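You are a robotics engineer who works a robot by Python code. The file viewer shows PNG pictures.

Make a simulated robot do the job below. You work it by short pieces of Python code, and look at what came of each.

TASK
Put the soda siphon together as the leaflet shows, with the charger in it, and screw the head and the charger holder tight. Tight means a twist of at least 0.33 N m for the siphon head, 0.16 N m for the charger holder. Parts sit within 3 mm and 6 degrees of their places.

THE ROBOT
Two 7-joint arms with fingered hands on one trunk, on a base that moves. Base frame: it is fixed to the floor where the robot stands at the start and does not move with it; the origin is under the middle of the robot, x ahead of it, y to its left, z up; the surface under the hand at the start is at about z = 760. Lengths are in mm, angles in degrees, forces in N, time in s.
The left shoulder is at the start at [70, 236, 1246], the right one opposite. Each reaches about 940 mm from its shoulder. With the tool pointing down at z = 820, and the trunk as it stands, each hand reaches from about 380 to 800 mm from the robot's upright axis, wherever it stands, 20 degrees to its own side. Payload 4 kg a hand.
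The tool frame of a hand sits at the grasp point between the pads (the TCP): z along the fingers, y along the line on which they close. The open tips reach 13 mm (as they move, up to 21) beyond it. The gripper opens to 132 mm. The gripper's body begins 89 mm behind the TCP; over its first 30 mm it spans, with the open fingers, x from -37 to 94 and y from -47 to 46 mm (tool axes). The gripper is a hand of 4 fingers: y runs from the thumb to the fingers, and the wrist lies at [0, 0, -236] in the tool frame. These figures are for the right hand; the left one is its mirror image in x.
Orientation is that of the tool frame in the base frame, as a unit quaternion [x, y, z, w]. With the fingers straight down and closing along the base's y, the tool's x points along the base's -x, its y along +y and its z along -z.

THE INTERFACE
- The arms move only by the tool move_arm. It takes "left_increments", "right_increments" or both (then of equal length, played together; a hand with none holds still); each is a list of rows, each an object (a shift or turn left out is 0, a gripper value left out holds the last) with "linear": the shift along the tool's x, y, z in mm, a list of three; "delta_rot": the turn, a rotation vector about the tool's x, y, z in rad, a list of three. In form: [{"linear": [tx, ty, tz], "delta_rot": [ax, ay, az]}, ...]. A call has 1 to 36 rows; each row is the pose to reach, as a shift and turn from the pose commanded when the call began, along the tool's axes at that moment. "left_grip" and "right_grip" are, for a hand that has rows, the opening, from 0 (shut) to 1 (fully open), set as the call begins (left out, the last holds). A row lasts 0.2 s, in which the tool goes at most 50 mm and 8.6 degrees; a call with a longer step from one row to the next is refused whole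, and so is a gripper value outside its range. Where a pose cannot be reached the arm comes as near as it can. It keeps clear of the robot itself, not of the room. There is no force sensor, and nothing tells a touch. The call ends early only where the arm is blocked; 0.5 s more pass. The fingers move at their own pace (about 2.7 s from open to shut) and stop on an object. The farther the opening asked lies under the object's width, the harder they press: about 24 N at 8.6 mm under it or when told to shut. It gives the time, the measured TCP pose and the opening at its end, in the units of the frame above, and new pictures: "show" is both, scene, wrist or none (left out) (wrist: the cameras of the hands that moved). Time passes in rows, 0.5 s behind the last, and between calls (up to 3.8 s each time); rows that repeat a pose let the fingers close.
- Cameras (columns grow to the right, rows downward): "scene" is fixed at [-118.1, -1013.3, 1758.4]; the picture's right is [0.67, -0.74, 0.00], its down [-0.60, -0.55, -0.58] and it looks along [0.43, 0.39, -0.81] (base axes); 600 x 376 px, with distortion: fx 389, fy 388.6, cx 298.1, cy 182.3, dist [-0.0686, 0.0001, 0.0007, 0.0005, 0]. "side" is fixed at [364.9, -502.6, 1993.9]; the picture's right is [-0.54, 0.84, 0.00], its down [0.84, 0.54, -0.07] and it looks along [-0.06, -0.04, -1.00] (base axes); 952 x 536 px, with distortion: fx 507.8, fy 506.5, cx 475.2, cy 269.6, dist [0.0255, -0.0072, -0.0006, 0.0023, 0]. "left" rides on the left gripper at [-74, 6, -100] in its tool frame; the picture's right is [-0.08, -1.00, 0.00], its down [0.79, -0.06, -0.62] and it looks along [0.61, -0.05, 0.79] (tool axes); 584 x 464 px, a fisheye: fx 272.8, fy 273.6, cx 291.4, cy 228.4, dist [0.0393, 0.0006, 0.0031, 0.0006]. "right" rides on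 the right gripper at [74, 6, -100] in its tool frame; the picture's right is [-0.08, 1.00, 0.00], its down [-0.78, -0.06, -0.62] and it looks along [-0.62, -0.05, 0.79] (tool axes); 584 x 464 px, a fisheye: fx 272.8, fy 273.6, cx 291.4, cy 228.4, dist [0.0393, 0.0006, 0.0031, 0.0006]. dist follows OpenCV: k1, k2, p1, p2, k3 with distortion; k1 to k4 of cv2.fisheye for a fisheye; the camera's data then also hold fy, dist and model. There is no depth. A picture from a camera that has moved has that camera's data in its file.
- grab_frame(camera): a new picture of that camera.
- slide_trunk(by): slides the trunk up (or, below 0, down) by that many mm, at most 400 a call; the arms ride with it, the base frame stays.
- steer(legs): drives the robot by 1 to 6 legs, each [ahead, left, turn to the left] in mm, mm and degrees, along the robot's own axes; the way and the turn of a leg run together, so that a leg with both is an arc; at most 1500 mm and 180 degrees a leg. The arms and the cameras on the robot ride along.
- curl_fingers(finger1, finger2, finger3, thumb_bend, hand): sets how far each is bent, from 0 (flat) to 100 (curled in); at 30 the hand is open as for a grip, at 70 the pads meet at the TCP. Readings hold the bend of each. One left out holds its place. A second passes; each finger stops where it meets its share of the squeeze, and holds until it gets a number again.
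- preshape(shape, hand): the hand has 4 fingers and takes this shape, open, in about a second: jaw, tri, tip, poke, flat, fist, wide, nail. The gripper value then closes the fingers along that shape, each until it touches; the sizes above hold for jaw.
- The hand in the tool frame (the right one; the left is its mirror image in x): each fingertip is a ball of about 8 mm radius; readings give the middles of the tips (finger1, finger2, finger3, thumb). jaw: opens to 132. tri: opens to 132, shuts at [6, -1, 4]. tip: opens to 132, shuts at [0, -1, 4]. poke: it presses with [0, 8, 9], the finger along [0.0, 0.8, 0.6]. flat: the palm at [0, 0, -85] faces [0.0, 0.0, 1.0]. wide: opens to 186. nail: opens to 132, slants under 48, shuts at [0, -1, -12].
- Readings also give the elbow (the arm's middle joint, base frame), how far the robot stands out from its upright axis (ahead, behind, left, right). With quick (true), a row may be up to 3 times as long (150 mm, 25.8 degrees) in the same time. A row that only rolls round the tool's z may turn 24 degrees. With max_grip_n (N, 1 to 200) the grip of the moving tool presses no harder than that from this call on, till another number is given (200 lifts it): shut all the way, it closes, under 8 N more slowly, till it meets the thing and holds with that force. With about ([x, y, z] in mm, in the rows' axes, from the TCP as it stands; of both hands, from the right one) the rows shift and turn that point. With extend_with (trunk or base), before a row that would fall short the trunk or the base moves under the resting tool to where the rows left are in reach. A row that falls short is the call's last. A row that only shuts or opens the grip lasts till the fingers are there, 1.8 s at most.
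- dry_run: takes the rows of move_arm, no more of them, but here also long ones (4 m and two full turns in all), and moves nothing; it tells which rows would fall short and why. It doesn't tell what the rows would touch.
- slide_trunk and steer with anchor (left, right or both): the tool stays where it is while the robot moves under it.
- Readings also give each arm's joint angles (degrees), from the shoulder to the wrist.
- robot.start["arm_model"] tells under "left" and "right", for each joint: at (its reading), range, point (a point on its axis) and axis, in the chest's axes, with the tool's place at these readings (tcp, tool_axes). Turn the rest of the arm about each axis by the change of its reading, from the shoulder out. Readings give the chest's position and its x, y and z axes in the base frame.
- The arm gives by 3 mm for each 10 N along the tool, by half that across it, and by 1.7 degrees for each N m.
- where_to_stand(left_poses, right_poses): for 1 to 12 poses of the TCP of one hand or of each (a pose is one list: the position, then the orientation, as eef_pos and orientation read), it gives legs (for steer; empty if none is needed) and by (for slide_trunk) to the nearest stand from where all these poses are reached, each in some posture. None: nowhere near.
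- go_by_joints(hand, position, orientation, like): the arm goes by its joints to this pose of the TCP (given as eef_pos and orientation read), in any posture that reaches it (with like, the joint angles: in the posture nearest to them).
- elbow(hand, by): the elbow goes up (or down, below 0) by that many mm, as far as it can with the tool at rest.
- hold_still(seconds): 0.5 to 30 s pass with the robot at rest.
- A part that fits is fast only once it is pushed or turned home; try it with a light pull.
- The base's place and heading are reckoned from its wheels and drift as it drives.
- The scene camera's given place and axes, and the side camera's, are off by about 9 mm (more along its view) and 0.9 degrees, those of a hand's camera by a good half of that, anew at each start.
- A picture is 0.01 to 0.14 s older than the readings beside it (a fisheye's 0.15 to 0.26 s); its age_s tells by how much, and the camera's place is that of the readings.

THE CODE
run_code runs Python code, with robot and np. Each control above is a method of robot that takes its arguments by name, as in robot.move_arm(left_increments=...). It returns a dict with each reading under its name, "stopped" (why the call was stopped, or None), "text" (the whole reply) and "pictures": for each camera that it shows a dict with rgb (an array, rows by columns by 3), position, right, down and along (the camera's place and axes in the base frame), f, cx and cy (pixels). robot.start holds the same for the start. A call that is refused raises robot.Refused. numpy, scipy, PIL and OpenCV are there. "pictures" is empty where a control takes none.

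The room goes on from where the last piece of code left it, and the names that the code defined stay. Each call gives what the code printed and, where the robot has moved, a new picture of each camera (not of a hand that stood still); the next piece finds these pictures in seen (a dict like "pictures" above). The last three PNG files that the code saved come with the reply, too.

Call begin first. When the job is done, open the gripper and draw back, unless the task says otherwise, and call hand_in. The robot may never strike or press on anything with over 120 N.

Request:
begin()

```text
The code runs in /workdir/runs/start0.
clock: 0.0
left_eef_pos: [330.7, -60.9, 1171.5]
left_orientation: [0.0, 1.0, 0.0, -0.001]
left_width: 131.8
left_shape: jaw
left_bend: [30.0, 30.0, 30.0, 30.0]
left_fingertips: [[-23.7, 73.5, 4.8], [0.3, 74.0, 4.9], [23.2, 73.9, 4.5], [-0.1, -75.7, 4.1]]
left_joint angles: [141.4, 6.2, -94.8, 112.8, -66.7, 46.6, -65.4]
left_elbow: [290.6, 245.6, 1513.0]
right_eef_pos: [408.8, -533.5, 1105.0]
right_orientation: [0.0, 1.0, 0.001, -0.002]
right_width: 131.8
right_shape: jaw
right_bend: [30.0, 30.0, 30.0, 30.0]
right_fingertips: [[22.8, 73.4, 5.2], [0.2, 73.8, 5.2], [-22.9, 74.0, 4.9], [0.0, -75.1, 4.0]]
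right_joint angles: [-3.9, 123.7, 2.2, 102.7, -79.3, 32.1, 17.7]
right_elbow: [112.9, -526.1, 1436.6]
trunk travel left (down, up): [-725.0, 215.0]
robot x, y, heading: [-2.0, 1.4, -0.1]
stands out: [458.0, 288.0, 305.0, 621.0]
chest position: [2.8, -3.0, 1245.4]
chest axes: [[1.0, 0.0, -0.0024], [0.0, 1.0, 0.002], [0.0024, -0.002, 1.0]]
at 0 s; pictures: scene, right, left, side
```

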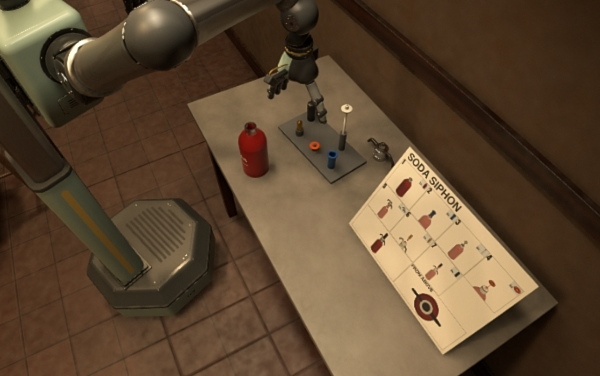

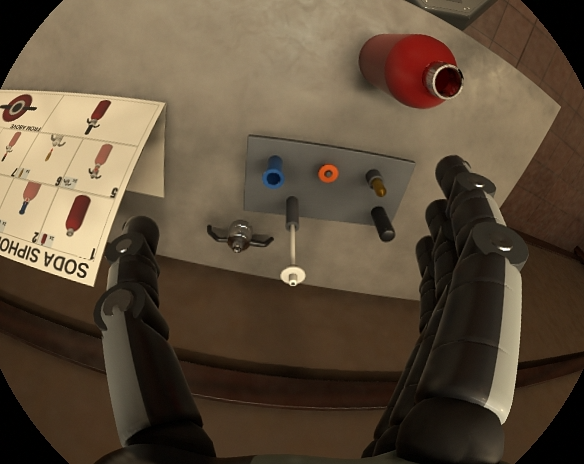

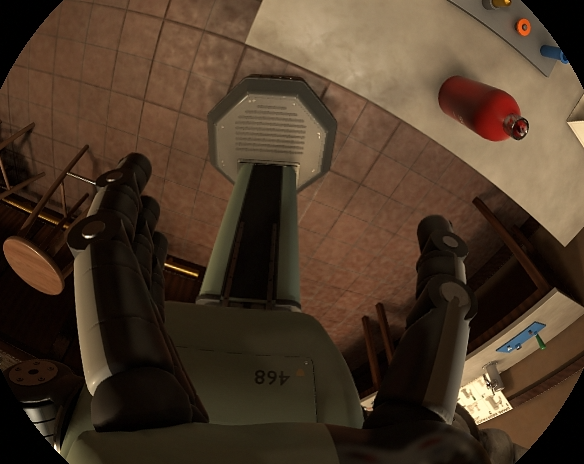

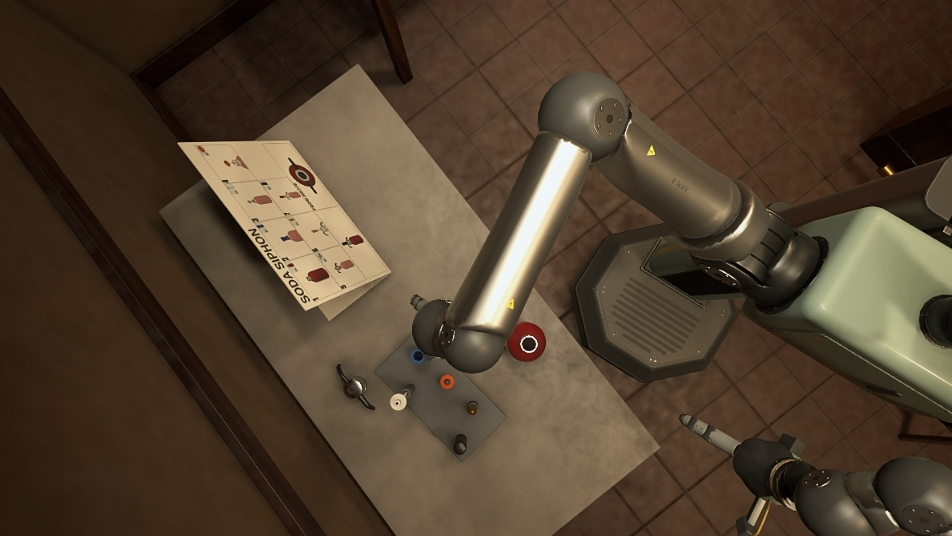

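```python
import numpy as np, cv2, time
from PIL import Image
s=robot.start
print(s.keys())
for k,v in s['pictures'].items():
    print(k,{a:(b if a!='rgb' else b.shape) for a,b in v.items()})
print(s['arm_model'])
def crop(img,x0,y0,x1,y1,sc,name):
    im=Image.fromarray(img[y0:y1,x0:x1]).resize((int((x1-x0)*sc),int((y1-y0)*sc)),Image.BICUBIC); im.save(name)
crop(s['pictures']['scene']['rgb'],330,130,560,370,4,'a.png')
crop(s['pictures']['side']['rgb'],160,120,410,330,4,'b.png')
crop(s['pictures']['right']['rgb'],190,20,480,300,4,'c.png')
```

```text
dict_keys(['stopped', 'text', 'clock', 'left_eef_pos', 'left_orientation', 'left_width', 'left_shape', 'left_bend', 'left_fingertips', 'left_joint angles', 'left_elbow', 'right_eef_pos', 'right_orientation', 'right_width', 'right_shape', 'right_bend', 'right_fingertips', 'right_joint angles', 'right_elbow', 'trunk travel left (down, up)', 'robot x, y, heading', 'stands out', 'chest position', 'chest axes', 'pictures', 'arm_model'])
scene {'position': array([ -118.1, -1013.3,  1758.4]), 'right': array([ 0.6733, -0.7393,  0.    ]), 'down': array([-0.6016, -0.5479, -0.5812]), 'along': array([ 0.4297,  0.3913, -0.8137]), 'f': 389.0, 'cx': 298.1, 'cy': 182.3, 'fy': 388.6, 'dist': array([-0.0686,  0.0001,  0.0007,  0.0005,  0.    ]), 'model': 'radial', 'age_s': 0.098, 'rgb': (376, 600, 3)}
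right {'position': array([ 335.4, -528. , 1204.3]), 'right': array([7.71e-02, 9.97e-01, 1.00e-04]), 'down': array([ 0.7863, -0.0609,  0.6149]), 'along': array([ 0.6131, -0.0474, -0.7886]), 'f': 272.8, 'cx': 291.4, 'cy': 228.4, 'fy': 273.6, 'dist': array([0.0393, 0.0006, 0.0031, 0.0006]), 'model': 'fisheye', 'age_s': 0.222, 'rgb': (464, 584, 3)}
left {'position': array([ 405.9,  -55.1, 1273. ]), 'right': array([ 7.84e-02, -9.97e-01, -3.00e-04]), 'down': array([-0.784 , -0.0618,  0.6175]), 'along': array([-0.6157, -0.0481, -0.7865]), 'f': 272.8, 'cx': 291.4, 'cy': 228.4, 'fy': 273.6, 'dist': array([0.0393, 0.0006, 0.0031, 0.0006]), 'model': 'fisheye', 'age_s': 0.253, 'rgb': (464, 584, 3)}
side {'position': array([ 364.9, -502.6, 1993.9]), 'right': array([-0.5395,  0.842 ,  0.    ]), 'down': array([ 0.84  ,  0.5383, -0.0676]), 'along': array([-0.0569, -0.0365, -0.9977]), 'f': 507.8, 'cx': 475.2, 'cy': 269.6, 'fy': 506.5, 'dist': array([ 0.0255, -0.0072, -0.0006,  0.0023,  0.    ]), 'model': 'radial', 'age_s': 0.113, 'rgb': (536, 952, 3)}
{'left': {'at': [141.35, 6.18, -94.76, 112.81, -66.66, 46.64, -65.42], 'range': [[-66.0, 170.0], [-23.0, 147.0], [-147.0, 147.0], [2.0, 144.0], [-84.0, 84.0], [-115.0, 115.0], [-172.0, 172.0]], 'point': [[67.0, 164.7, 0.1], [67.0, 238.0, 0.0], [131.5, 249.4, 81.0], [286.1, 244.8, 271.2], [272.4, -31.8, 218.5], [324.5, -55.7, 164.9], [324.7, -55.8, 109.9]], 'axis': [[0.0, -1.0, 0.002], [-0.7825, 0.0012, 0.6226], [-0.619, -0.1093, -0.7778], [0.7743, 0.0812, -0.6276], [-0.6216, 0.2833, -0.7303], [0.4156, 0.9096, -0.0009], [-0.0039, 0.0027, 1.0]], 'slides': [False, False, False, False, False, False, False], 'tcp': [325.4, -56.3, -71.4], 'tool_axes': [[-1.0, -0.0004, -0.0039], [-0.0004, 1.0, -0.0027], [0.0039, -0.0027, -1.0]]}, 'right': {'at': [-3.86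, 123.72, 2.24, 102.72, -79.31, 32.1, 17.69], 'range': [[-66.0, 170.0], [-23.0, 147.0], [-147.0, 147.0], [2.0, 144.0], [-84.0, 84.0], [-115.0, 115.0], [-172.0, 172.0]], 'point': [[67.0, -159.8, 0.8], [67.0, -233.0, 0.9], [70.7, -319.6, 58.8], [110.8, -520.9, 192.9], [389.7, -489.0, 166.5], [402.6, -529.0, 100.2], [402.8, -529.1, 45.2]], 'axis': [[0.0, -1.0, 0.002], [-0.9979, 0.0001, 0.0649], [0.036, -0.8307, 0.5556], [0.0149, 0.5564, 0.8308], [0.2551, -0.8055, 0.5349], [0.9528, 0.3036, 0.0028], [0.0039, -0.003, -1.0]], 'slides': [False, False, False, False, False, False, False], 'tcp': [403.6, -529.7, -136.1], 'tool_axes': [[-1.0, 0.0003, -0.0039], [0.0003, 1.0, -0.003], [0.0039, -0.003, -1.0]]}}
at 0 s; pictures: a.png, b.png, c.png
```

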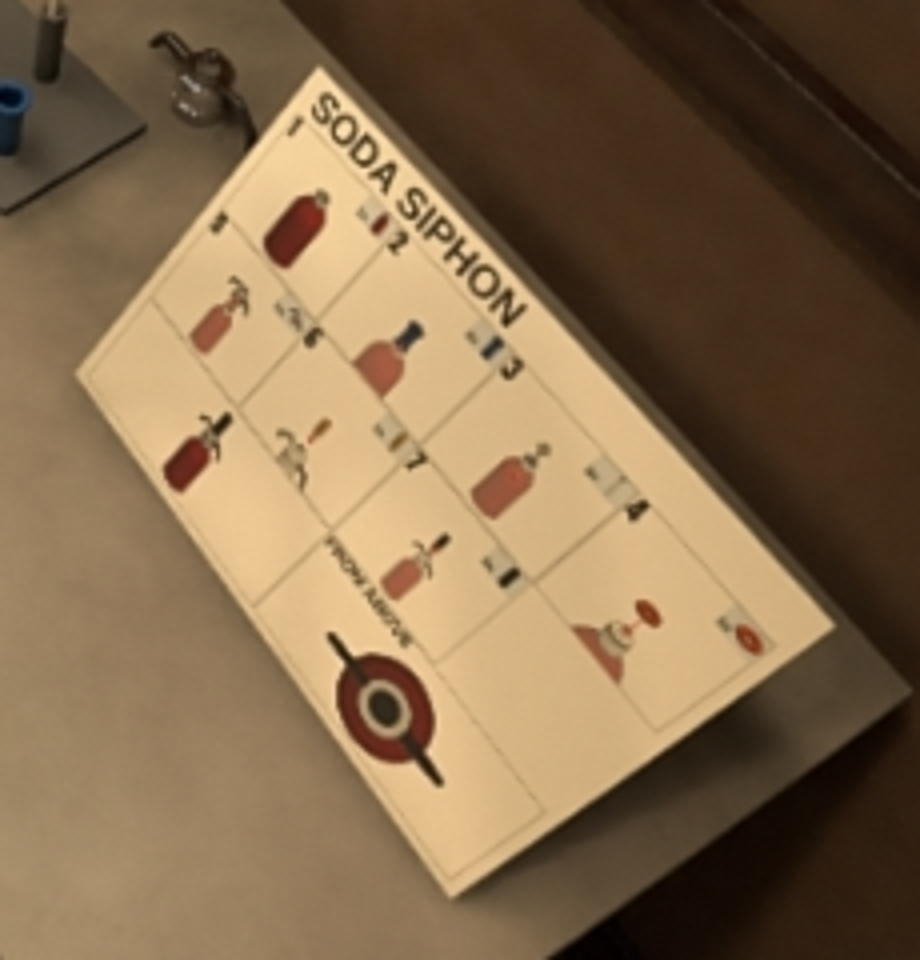

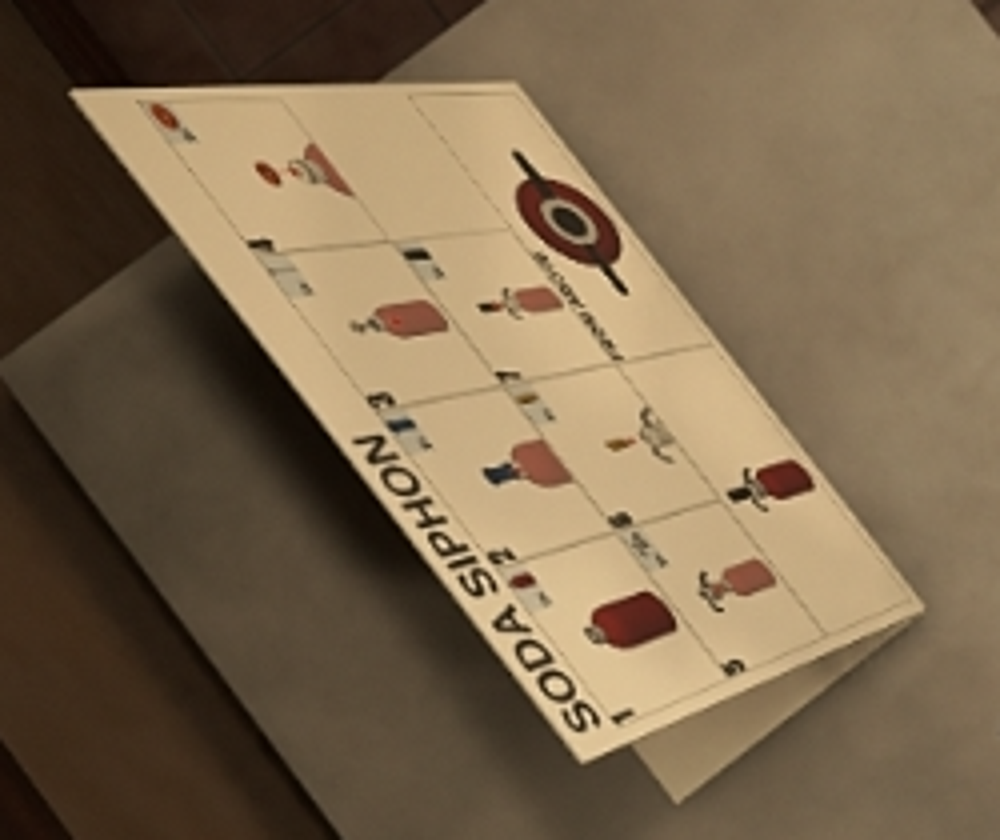

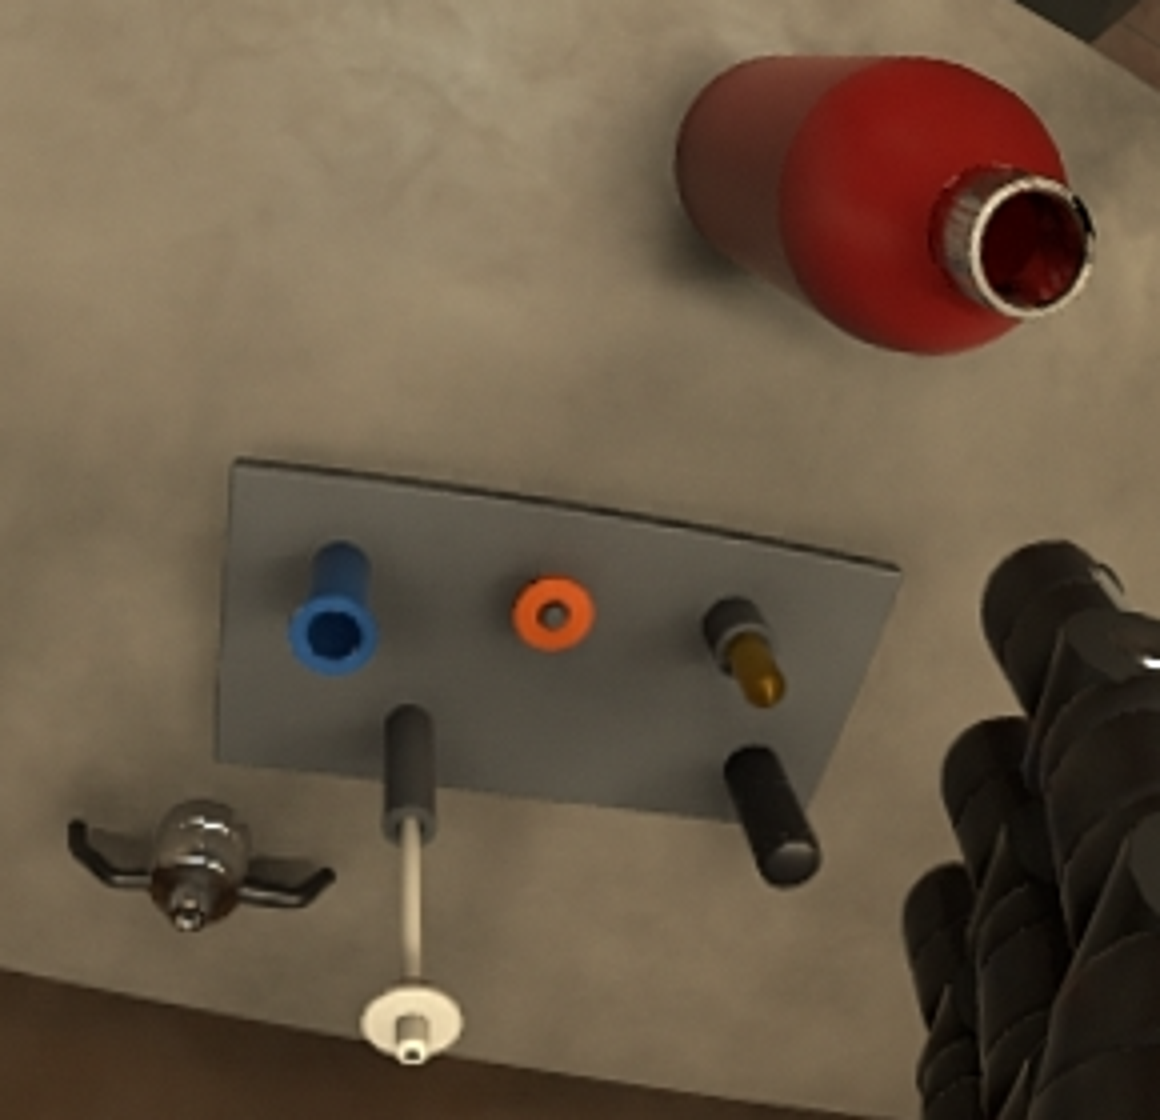

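```python
from scipy.spatial.transform import Rotation as Rot
from scipy.optimize import least_squares
np.set_printoptions(precision=2,suppress=True,linewidth=160)
def Kof(p): return np.array([[p['f'],0,p['cx']],[0,p['fy'],p['cy']],[0,0,1.]])
def Rc(p):
    M=np.array([p['right'],p['down'],p['along']],float).T
    U,_,Vt=np.linalg.svd(M); return U@Vt
def undist(p,uv):
    uv=np.array(uv,float).reshape(-1,1,2)
    if p['model']=='fisheye':
        k=p['dist']; xd=(uv[:,0,0]-p['cx'])/p['f']; yd=(uv[:,0,1]-p['cy'])/p['fy']
        rd=np.hypot(xd,yd); th=rd.copy()
        for _ in range(20):
            th=rd/(1+k[0]*th**2+k[1]*th**4+k[2]*th**6+k[3]*th**8)
        s_=np.sin(th)/np.maximum(rd,1e-9)
        return np.stack([xd*s_,yd*s_,np.cos(th)],1)
    n=cv2.undistortPoints(uv,Kof(p),np.array(p['dist'],float)).reshape(-1,2)
    d=np.c_[n,np.ones(len(n))]; return d/np.linalg.norm(d,axis=1)[:,None]
def ray(p,uv):
    d=undist(p,uv)@Rc(p).T
    return np.array(p['position'],float), (d[0] if len(d)==1 else d)
def proj(p,P):
    P=np.array(P,float); one=P.ndim==1; P=P.reshape(-1,3)
    c=(P-p['position'])@Rc(p)
    if p['model']=='fisheye':
        k=p['dist']; r=np.hypot(c[:,0],c[:,1]); th=np.arctan2(r,c[:,2])
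        td=th*(1+k[0]*th**2+k[1]*th**4+k[2]*th**6+k[3]*th**8)
        o=np.stack([p['f']*td*c[:,0]/np.maximum(r,1e-9)+p['cx'],p['fy']*td*c[:,1]/np.maximum(r,1e-9)+p['cy']],1)
    else:
        o=cv2.projectPoints(c,np.zeros(3),np.zeros(3),Kof(p),np.array(p['dist'],float))[0].reshape(-1,2)
    return o[0] if one else o
def onz(p,uv,z):
    o,d=ray(p,uv)
    if d.ndim==1: return o+d*(z-o[2])/d[2]
    return o+d*((z-o[2])/d[:,2])[:,None]
def tri(*obs):
    A=np.zeros((3,3));b=np.zeros(3);rs=[]
    for p,uv in obs:
        o,d=ray(p,uv); M=np.eye(3)-np.outer(d,d); A+=M;b+=M@o; rs.append((o,M))
    X=np.linalg.solve(A,b); return X,[round(float(np.linalg.norm(M@(X-o))),1) for o,M in rs]
P0=s['pictures']
sc,sd,rc,lc=P0['scene'],P0['side'],P0['right'],P0['left']
print('bottle top',tri((sc,(251,126)),(sd,(529,344)),(rc,(448.5,81.5)),(lc,(520,128))))
print('blue top',tri((sc,(332,153)),(sd,(418,356)),(rc,(273,178.5))))
print('orange',tri((sc,(314,146)),(sd,(447,381)),(rc,(328,173))))
print('tube disc',tri((sc,(346,108)),(sd,(399,401)),(rc,(293,275))))
print('charger top',tri((sc,(299,121)),(sd,(472,409)),(rc,(381,192))))
print('holder top',tri((sd,(460,447)),(rc,(388,236))))
print('head top',tri((sc,(381,144)),(sd,(352,388)),(rc,(237,248))))
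for nm,a,b in [('leaf TL',(409,147),(305,310)),('leaf TR',(538,286),(178,142)),('leaf BL',(349,223),(391,271)),('leaf BR',(443,354),(289,141)),('tab1',(187,103),(659,448))]:
    print(nm,tri((sc,a),(sd,b)))
for uv in [(359,64),(159,213),(659,448),(555,535),(375,370),(507,414),(463,461)]: print(uv,onz(sd,uv,760))
```

```text
bottle top (array([ 368.37, -379.73,  951.59]), [10.5, 14.5, 1.5, 8.0])
blue top (array([ 535.67, -561.29,  815.72]), [1.1, 12.5, 11.6])
orange (array([ 559.69, -469.06,  755.9 ]), [0.1, 9.5, 9.5])
tube disc (array([ 616.16, -538.46,  942.63]), [4.1, 11.7, 10.1])
charger top (array([ 575.69, -384.58,  805.34]), [1.0, 6.8, 6.2])
holder top (array([ 657.16, -365.45,  827.03]), [7.8, 7.8])
head top (array([ 678.28, -649.99,  811.66]), [3.8, 13.3, 11.1])
leaf TL (array([ 557.68, -780.47,  995.78]), [4.4, 4.4])
leaf TR (array([  417.64, -1186.21,   994.62]), [9.3, 9.3])
leaf BL (array([ 413.62, -729.3 ,  726.57]), [6.5, 6.5])
leaf BR (array([  276.71, -1139.23,   713.97]), [10.2, 10.2])
tab1 (array([420.16,  63.56, 717.82]), [1.4, 1.4])
(359, 64) [   17.67 -1069.86   760.  ]
(159, 213) [  594.62 -1272.59   760.  ]
(659, 448) [417.34  45.8  760.  ]
(555, 535) [719.12 -55.18 760.  ]
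(375, 370) [ 628.47 -619.76  760.  ]
(507, 414) [ 545.1  -297.37  760.  ]
(463, 461) [ 693.85 -326.61  760.  ]
at 0 s; pictures: none, as the robot has not moved
```

```python
from scipy.spatial.transform import Slerp
last=dict(s)
def meas(h):
    return np.array(last[h+'_eef_pos'],float), Rot.from_quat(last[h+'_orientation']).as_matrix()
cmd={h:meas(h) for h in ('left','right')}
def upd(r):
    global last
    last={**last,**r}; return r
def sync(h=None):
    for k in ([h] if h else ['left','right']): cmd[k]=meas(k)
def status(h):
    p,R=meas(h); pc,Rcm=cmd[h]
    print(h,'t',last['clock'],'pos',p,'err',p-pc,'rerr',np.degrees(Rot.from_matrix(R@Rcm.T).as_rotvec()),'w',last[h+'_width'],'J',last[h+'_joint angles'],'stopped',last['stopped'])
def interp(p0,R0,p1,R1,step=35,ang=7):
    rv=Rot.from_matrix(R1@R0.T).as_rotvec()
    n=max(1,int(np.ceil(max(np.linalg.norm(p1-p0)/step,np.degrees(np.linalg.norm(rv))/ang)-1e-9)))
    return [(p0+(p1-p0)*i/n,Rot.from_rotvec(rv*i/n).as_matrix()@R0) for i in range(1,n+1)]
def rows_of(h,poses,base=None):
    p0,R0=base or cmd[h]
    return [{'linear':[float(x) for x in R0.T@(p-p0)],'delta_rot':[float(x) for x in Rot.from_matrix(R0.T@R).as_rotvec()]} for p,R in poses]
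def play(h,poses,grip=None,quiet=False,**kw):
    r=None
    for i in range(0,len(poses),36):
        ch=poses[i:i+36]; a={h+'_increments':rows_of(h,ch)}
        if grip is not None: a[h+'_grip']=float(grip)
        r=upd(robot.move_arm(**a,**kw))
        if r['stopped']:
            print('STOPPED',r['stopped']); print(r['text']); sync(h); break
        cmd[h]=ch[-1]
    if not quiet: status(h)
    return r
def goto(h,p=None,R=None,step=35,ang=7,grip=None,**kw):
    p0,R0=cmd[h]
    p=p0 if p is None else np.array(p,float); R=R0 if R is None else R
    return play(h,interp(p0,R0,p,R,step,ang),grip,**kw)
def dry(h,poses):
    r=robot.dry_run(**{h+'_increments':rows_of(h,poses)}); print(r['text']); return r
def Rz(a): return Rot.from_euler('z',a,degrees=True).as_matrix()
def Ry(a): return Rot.from_euler('y',a,degrees=True).as_matrix()
def Rx(a): return Rot.from_euler('x',a,degrees=True).as_matrix()
D0=np.diag([-1.,1,-1])
def Rt(yaw,pitch=0,roll=0):
    # fingers down, tipped by pitch toward the heading yaw, rolled about own z
    return Rz(yaw)@Ry(-pitch)@D0@Rz(roll)
shots=[]
def snap(cam,name=None):
    r=robot.grab_frame(camera=cam); p=r['pictures'][cam]
    if cam in('left','right'): p['tcp']=meas(cam)
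    p['cam']=cam; shots.append(p)
    if name: Image.fromarray(p['rgb']).save(name)
    return p
R1=Rt(-19,22); p1=np.array([270,-908,965.])
print(R1)
dry('right',[(np.array([300,-800,1105.]),R1),(p1,R1)])
```

```text
[[-0.88  0.33  0.35]
 [ 0.3   0.95 -0.12]
 [-0.37  0.   -0.93]]
every row is in reach
right fingertips at the last pose, as now bent (base frame): [[275.0, -831.0, 953.0], [295.0, -838.0, 962.0], [315.0, -845.0, 970.0], [246.0, -979.0, 963.0]]
at 0 s; pictures: scene, side
```

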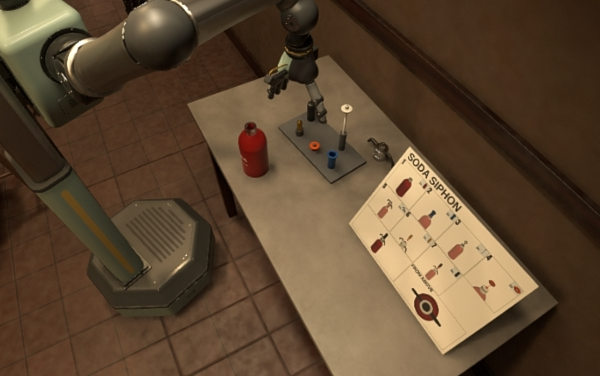

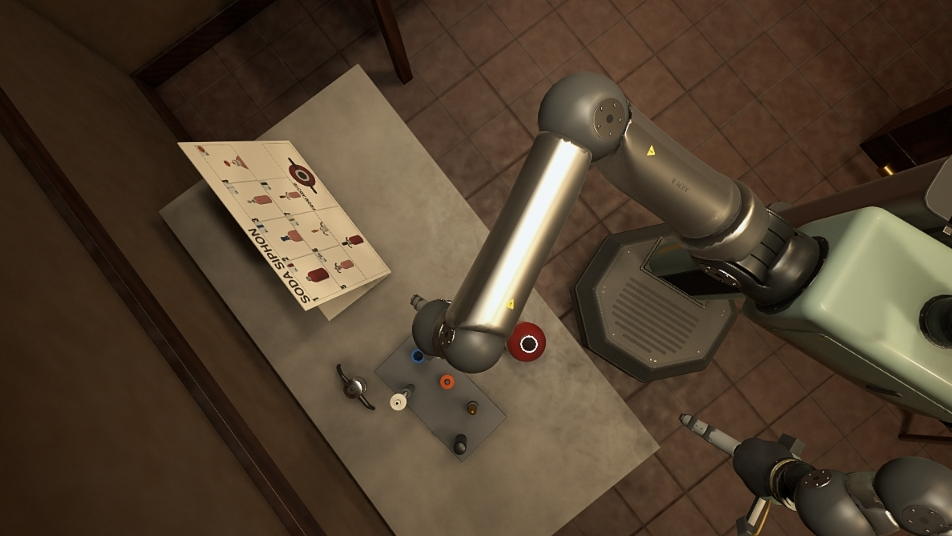

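```python
r=upd(robot.preshape(shape='wide',hand='right'))
goto('right',[300,-800,1105.],R1)
goto('right',p1,R1)
p=snap('right')
def rectview(p,Rv,f,W,H,name=None):
    # virtual pinhole with axes Rv (cols right, down, along) in base frame
    u,v=np.meshgrid(np.arange(W)-W/2+.5,np.arange(H)-H/2+.5)
    d=np.stack([u,v,np.full_like(u,f)],-1).reshape(-1,3)@Rv.T
    uv=proj(p,p['position']+d).reshape(H,W,2).astype(np.float32)
    im=cv2.remap(p['rgb'],uv[...,0],uv[...,1],cv2.INTER_CUBIC)
    if name: Image.fromarray(im).save(name)
    return im
def lookR(al,up=(0,0,1)):
    al=np.array(al,float);al/=np.linalg.norm(al); r=np.cross(al,up); r/=np.linalg.norm(r); return np.array([r,np.cross(al,r),al]).T
rectview(p,lookR([.82,-.28,-.5]),800,1400,1050,'a.png');
```

```text
right t 3.9 pos [ 299.4 -800.5 1106.8] err [-0.6 -0.5  1.8] rerr [-0.12 -0.08  0.21] w 185.7 J [33.4, 124.5, -51.3, 80.3, -56.8, 32.1, 0.7] stopped None
right t 5.6 pos [ 268.1 -909.7  966.3] err [-1.9 -1.7  1.3] rerr [ 0.09 -0.22  0.26] w 185.7 J [22.8, 104.1, -59.9, 47.1, -44.2, 41.7, -11.5] stopped None
at 6 s; pictures: scene, right, side, a.png
```

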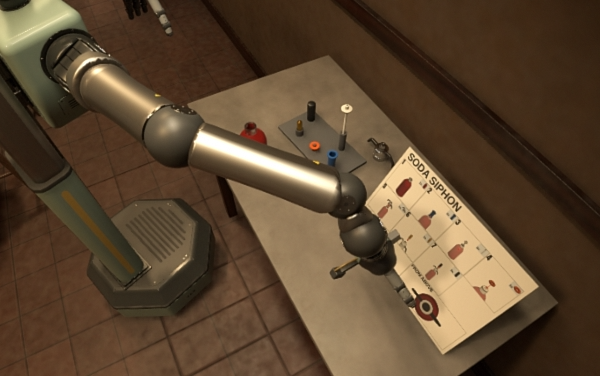

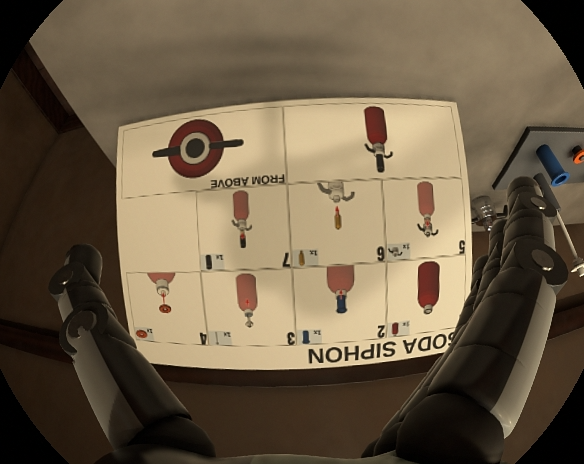

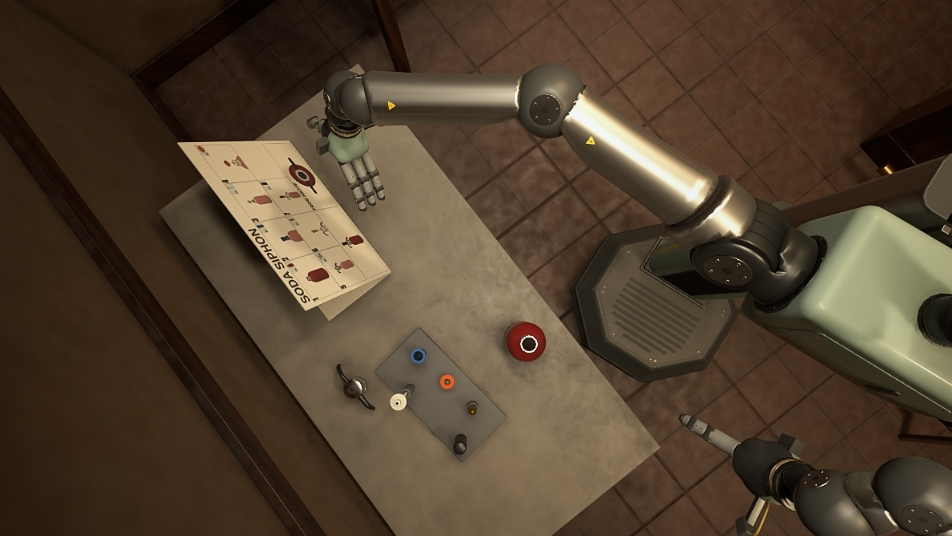

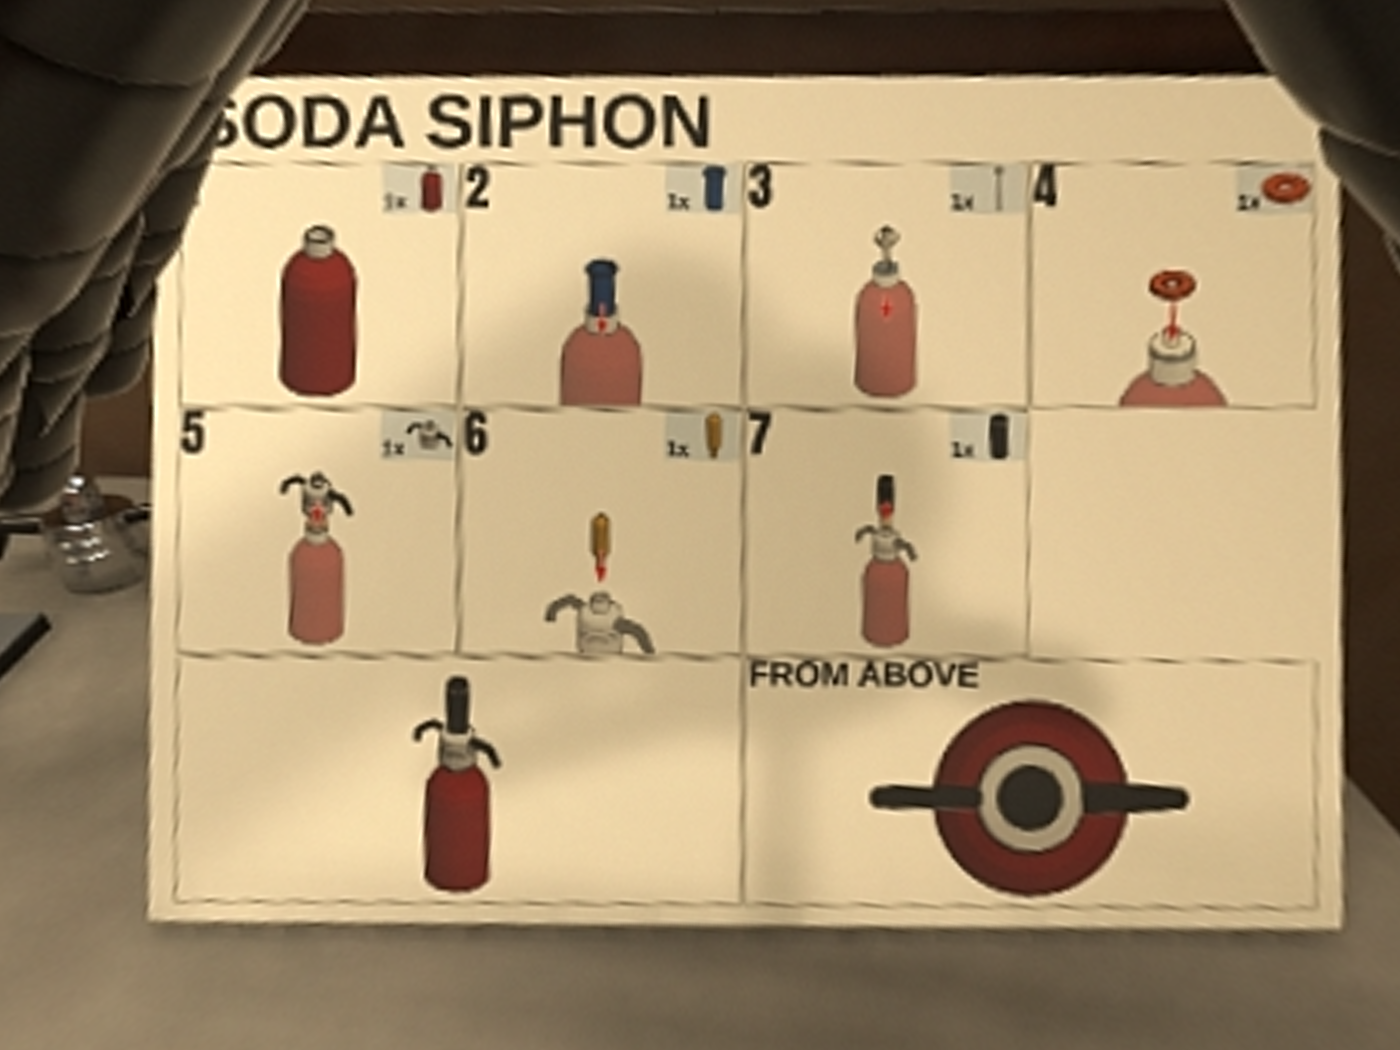

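```python
pA=p
n_=np.array([-.82,.28,.5])
goto('right',p1-n_*70+np.array([.326,.945,0])*60,R1,step=25)
p=snap('right'); pB=p
rectview(p,lookR([.82,-.28,-.5]),900,1500,1100,'a.png');
```

```text
right t 6.9 pos [ 347.4 -869.1  930.1] err [0.44 1.8  0.1 ] rerr [-0.05  0.03 -0.01] w 185.7 J [16.2, 99.7, -45.1, 53.7, -47.3, 29.2, -7.5] stopped None
at 7 s; pictures: scene, right, side, a.png
```

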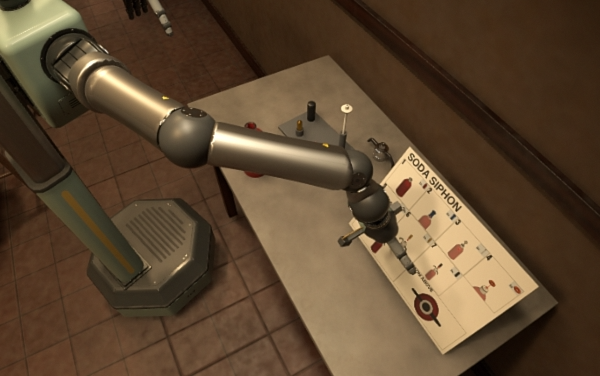

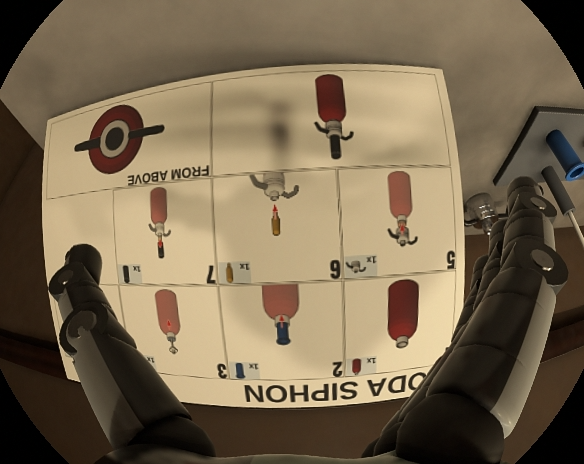

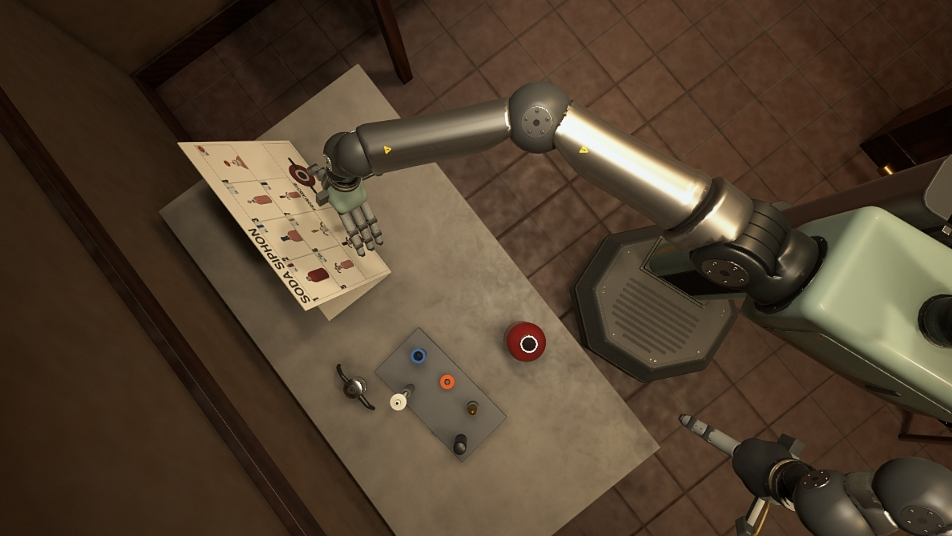

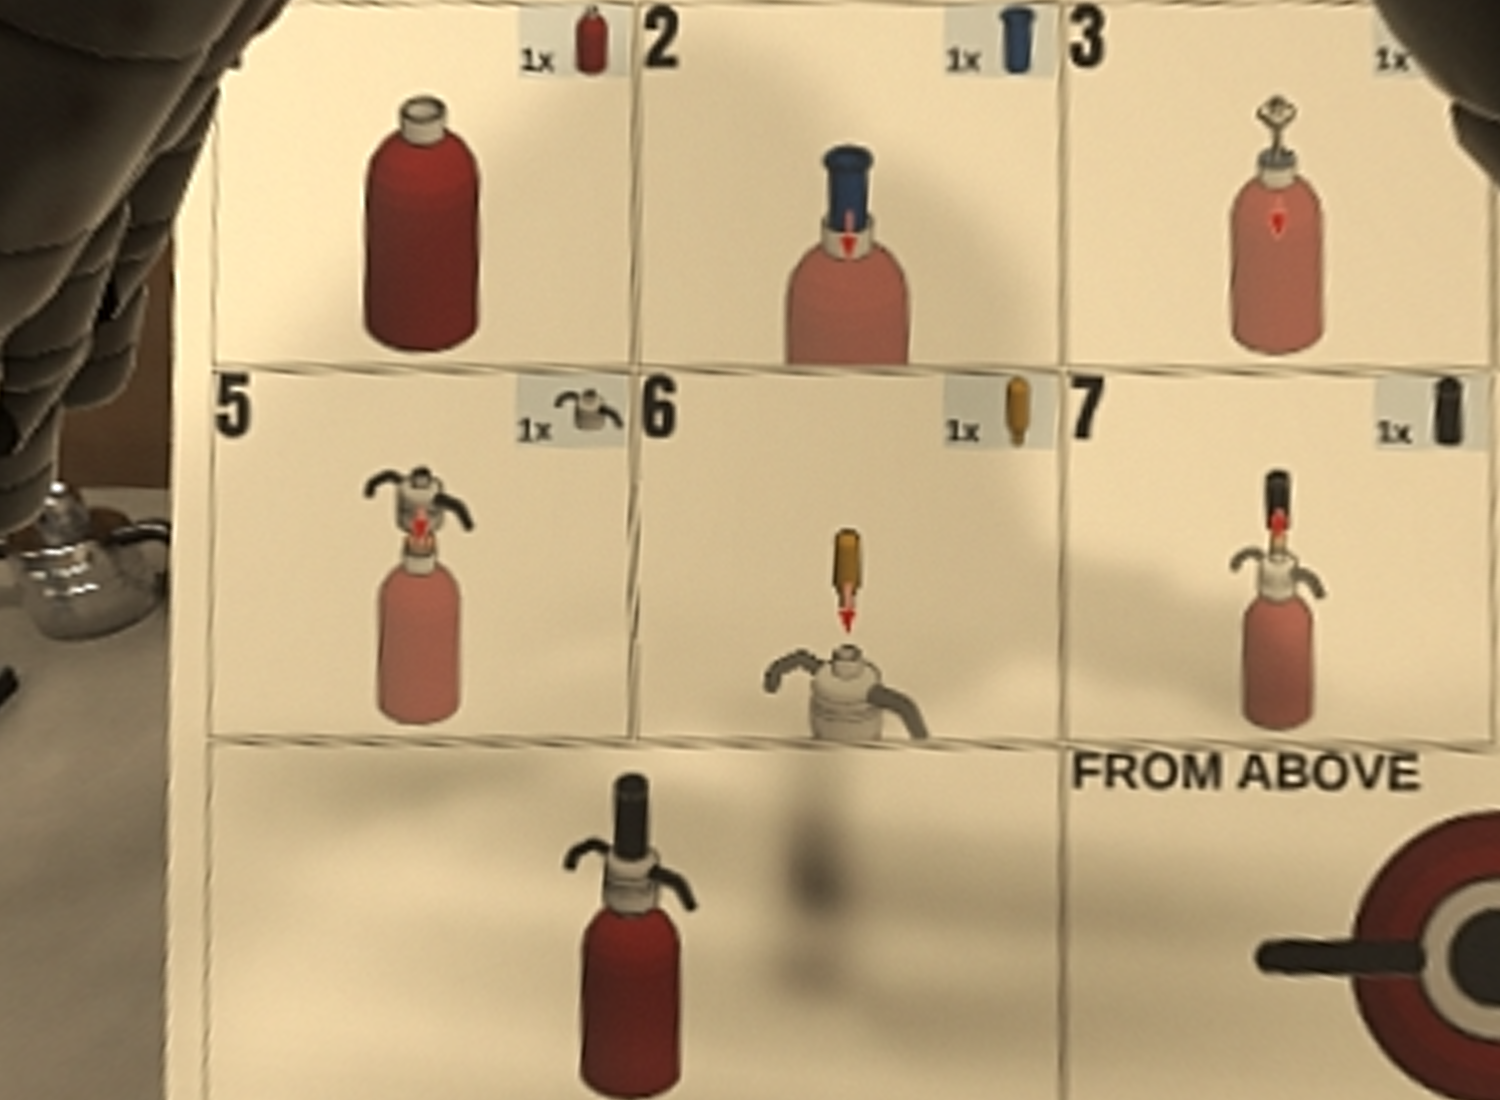

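```python
goto('right',[280,-800,1105.],R1)
r=upd(robot.preshape(shape='jaw',hand='right'))
AM=s['arm_model']
def fk(h,q,full=False):
    m=AM[h]; R=np.eye(3); t=np.zeros(3); pts=[]
    for i in range(7):
        a=np.array(m['axis'][i]); a=a/np.linalg.norm(a); p=np.array(m['point'][i])
        pts.append(R@p+t)
        Ri=Rot.from_rotvec(a*np.radians(q[i]-m['at'][i])).as_matrix()
        t=t+R@(p-Ri@p); R=R@Ri
    P=R@np.array(m['tcp'])+t; RR=R@np.array(m['tool_axes']).T
    return (P,RR,np.array(pts)) if full else (P,RR)
def chest(): return np.array(last['chest position']),np.array(last['chest axes']).T
c,Rch=chest(); P,RR=fk('right',last['right_joint angles']); print(c+Rch@P,last['right_eef_pos'],np.degrees(Rot.from_matrix(Rch@RR@meas('right')[1].T).as_rotvec()))
def ik(h,P,R,q0=None,n=6,w=0.02,seed=0):
    rg=np.array(AM[h]['range']); mid=rg.mean(1); hw=(rg[:,1]-rg[:,0])/2; best=None; rs=np.random.RandomState(seed)
    for k in range(n):
        x0=np.clip(q0,rg[:,0]+1,rg[:,1]-1) if (q0 is not None and k==0) else mid+hw*rs.uniform(-.7,.7,7)
        def f(q):
            p,r=fk(h,q); return np.r_[p-P,200*Rot.from_matrix(r@R.T).as_rotvec(),1.0*((q-mid)/hw)**3]
        o=least_squares(f,x0,bounds=(rg[:,0],rg[:,1]),max_nfev=60)
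        e=np.linalg.norm(o.fun[:6])
        if best is None or o.cost<best[0]: best=(o.cost,e,o.x)
    q=best[2]; return q,best[1],np.min(np.minimum(q-rg[:,0],rg[:,1]-q))
def ev(base,hd,tz,tests):
    for h,nm,P,R in tests:
        Pl=Rz(-hd)@(np.array(P,float)-[base[0],base[1],tz]); q,e,mg=ik(h,Pl,Rz(-hd)@R,n=3)
        print('  ',h,nm,np.round(q),'err %.1f margin %.0f'%(e,mg),'elbow',np.round(fk(h,q,True)[2][3]+[0,0,tz]))
tests=[('right','head',(678,-650,800),Rt(-20)),('right','holder',(657,-365,830),Rt(0)),('right','bottle lo',(368,-380,970),Rt(0)),('right','bottle hi',(368,-380,1180),Rt(0)),
('left','hold60',(368,-380,850),Rt(-60,85)),('left','hold90',(368,-380,850),Rt(-90,85))]
for i,(h,nm,P,R) in enumerate(tests):
    if h=='left': tests[i]=(h,nm,P,R@Rz(180) if (R@[-1,0,0])[2]<0 else R)
t0=time.time()
for base,hd,tz in [((-20,-380),0,1245),((-20,-380),0,1380)]:
    print(base,hd,tz); ev(base,hd,tz,tests)
print(time.time()-t0)
```

```text
right t 9.2 pos [ 277.1 -799.9 1106.9] err [-2.9  0.1  1.9] rerr [-0.09 -0.08  0.1 ] w 185.7 J [34.5, 127.8, -55.6, 82.6, -53.2, 34.1, 1.4] stopped None
[ 276.04 -798.02 1109.23] [277.2, -800.3, 1106.7] [-0.15 -0.22 -0.03]
(-20, -380) 0 1245
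   right head [ 62.  11.  -8.  22. -64. -77. -13.] err 0.1 margin 20 elbow [ 384. -294. 1114.]
   right holder [ 85. -22. 147.  18.  55.  51. 163.] err 3.3 margin 0 elbow [ 392. -119. 1189.]
   right bottle lo [ 119.    9. -113.  119.  -61.   17.  108.] err 0.0 margin 23 elbow [ 377. -261. 1404.]
   right bottle hi [-48. 147.  87. 124. -69.  37. 103.] err 60.1 margin 0 elbow [ 296. -396. 1453.]
   left hold60 [ -1.  49. -56. 116.   4.  11. 115.] err 0.0 margin 28 elbow [ 80. 482. 996.]
   left hold90 [ 19.  46. -55. 101. -33.  33. 115.] err 0.0 margin 43 elbow [ 167.  471. 1006.]
(-20, -380) 0 1380
   right head [ 56.   3.   2.  10.   0. -65. -73.] err 7.6 margin 8 elbow [ 372. -251. 1212.]
   right holder [ 57. -19. -12.  10.   0. -66. -68.] err 14.3 margin 4 elbow [ 357. -115. 1228.]
   right bottle lo [  98.    7. -118.  111.  -62.   -2.  102.] err 0.0 margin 22 elbow [ 414. -248. 1416.]
   right bottle hi [ 129.   11. -110.  119.  -61.   28.  108.] err 0.0 margin 23 elbow [ 342. -273. 1591.]
   left hold60 [ -6.  33. -46.  88. -10.  28. 102.] err 0.0 margin 56 elbow [  55.  406. 1075.]
   left hold90 [ 22.  34. -66.  71. -33.  46. 100.] err 0.0 margin 51 elbow [ 195.  410. 1105.]
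8.468514204025269
at 10 s; pictures: scene, right, side
```

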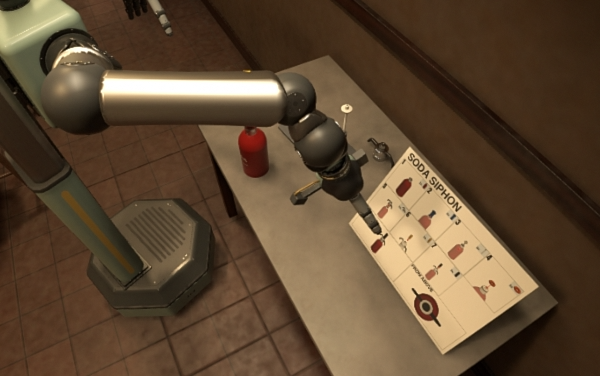

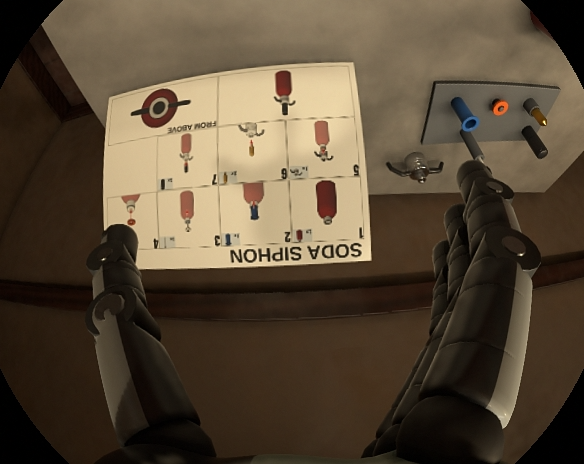

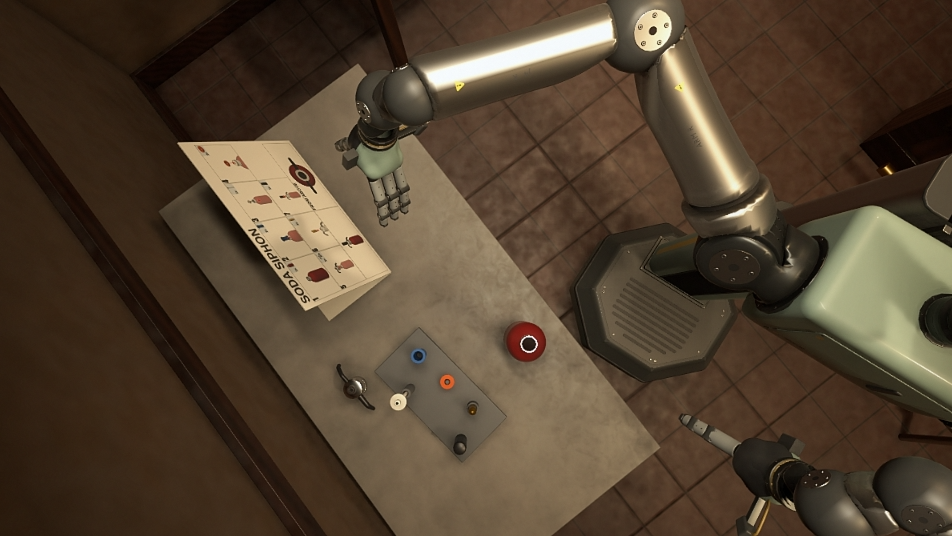

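```python
goto('right',[420,-500,1110.],Rt(0))
r=upd(robot.steer(legs=[[0,-340,0]]))
print(r['text']); sync()
```

```text
right t 13.2 pos [ 418.1 -498.2 1108.9] err [-1.9  1.8 -1.1] rerr [0.   0.11 0.  ] w 132.0 J [-5.1, 133.1, -1.6, 108.0, -66.7, 37.7, 27.5] stopped None
clock: 16.2
left_eef_pos: [331.8, -394.4, 1171.4]
left_orientation: [-0.002, 1.0, 0.002, -0.001]
left_width: 131.8
left_shape: jaw
left_bend: [30.0, 30.0, 30.0, 30.0]
left_fingertips: [[-23.7, 73.5, 4.8], [0.3, 74.0, 4.9], [23.2, 73.9, 4.5], [-0.1, -75.7, 4.1]]
left_joint angles: [141.4, 6.1, -94.8, 112.7, -66.7, 46.7, -65.5]
left_elbow: [288.4, -91.1, 1516.9]
right_eef_pos: [420.7, -831.6, 1108.6]
right_orientation: [-0.002, 1.0, 0.001, 0.003]
right_width: 132.0
right_shape: jaw
right_bend: [30.0, 30.0, 30.0, 27.0]
right_fingertips: [[22.4, 73.8, 5.3], [0.3, 74.4, 5.0], [-22.9, 74.0, 5.2], [0.2, -75.8, 4.1]]
right_joint angles: [-4.8, 132.8, -1.7, 108.1, -66.6, 37.5, 27.5]
right_elbow: [123.8, -824.2, 1479.6]
trunk travel left (down, up): [-725.0, 215.0]
robot x, y, heading: [-1.8, -332.4, 0.2]
stands out: [470.0, 288.0, 305.0, 587.0]
chest position: [3.3, -336.7, 1246.3]
chest axes: [[1.0, 0.0045, -0.0025], [-0.0045, 1.0, 0.0022], [0.0025, -0.0021, 1.0]]
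at 16 s; pictures: scene, right, left, side
```

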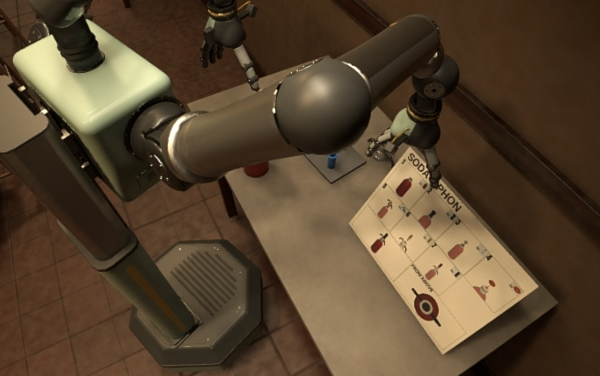

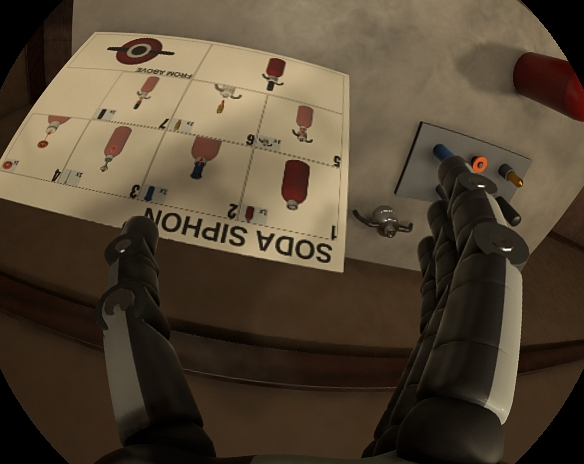

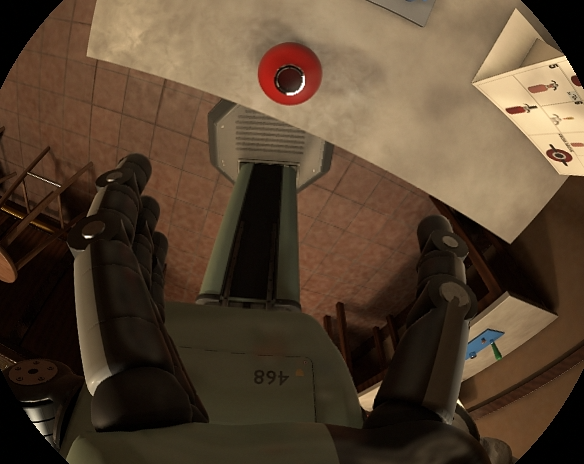

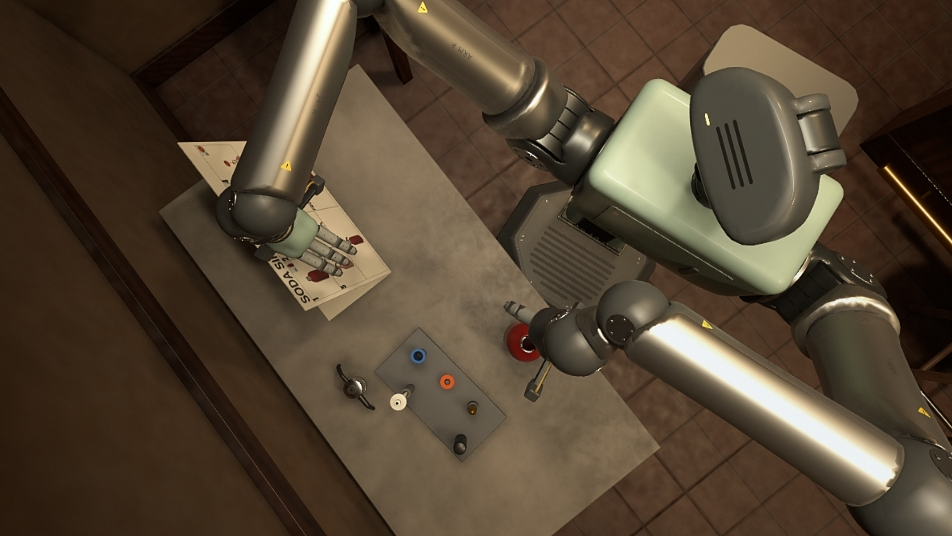

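```python
def camoff(p):
    P,R=p['tcp']; return R.T@(p['position']-P), np.degrees(Rot.from_matrix(R.T@Rc(p)).as_rotvec())
for p in shots: print(camoff(p))
def look(cam,name=None):
    upd(robot.hold_still(seconds=0.5)); p=snap(cam,name); p['id']=len(shots)-1; return p
goto('left',[400,-100,1150],Rt(0))
dry('left',[(np.array([330,-150,1000.]),Rt(-70,60))])
goto('right',[500,-600,1080],Rt(0))
p=look('right'); print(p['id'],camoff(p))
```

```text
(array([ 73.  ,   5.47, -99.52]), array([-28.79, -31.34,  90.53]))
(array([  73.21,    4.59, -101.51]), array([-28.97, -31.34,  90.44]))
left t 19.1 pos [ 397.6  -99.1 1151. ] err [-2.4  0.9  1. ] rerr [0.11 0.11 0.23] w 131.9 J [151.0, 45.7, -121.4, 126.9, -79.3, 41.0, -106.6] stopped None
left hand would fall short: row 1 (row 1: joint 4 at its end (1 is at the shoulder); short by 126.0 mm and 65.0 degrees; the last pose is in reach with the trunk moved by 50.0 mm; with extend_with the robot looks for a place from which the rows are in reach)
left fingertips at the last pose, as now bent (base frame): [[404.0, -138.0, 1018.0], [400.0, -127.0, 998.0], [396.0, -116.0, 978.0], [258.0, -177.0, 999.0]]
right t 21.9 pos [ 499.1 -602.  1082.2] err [-0.9 -2.   2.2] rerr [-0.23 -0.    0.23] w 132.0 J [-36.4, 141.6, 41.5, 111.1, -66.7, 33.0, 62.1] stopped None
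2 (array([ 74.98,   4.7 , -99.28]), array([-28.95, -31.33,  90.72]))
at 22 s; pictures: scene, right, left, side
```

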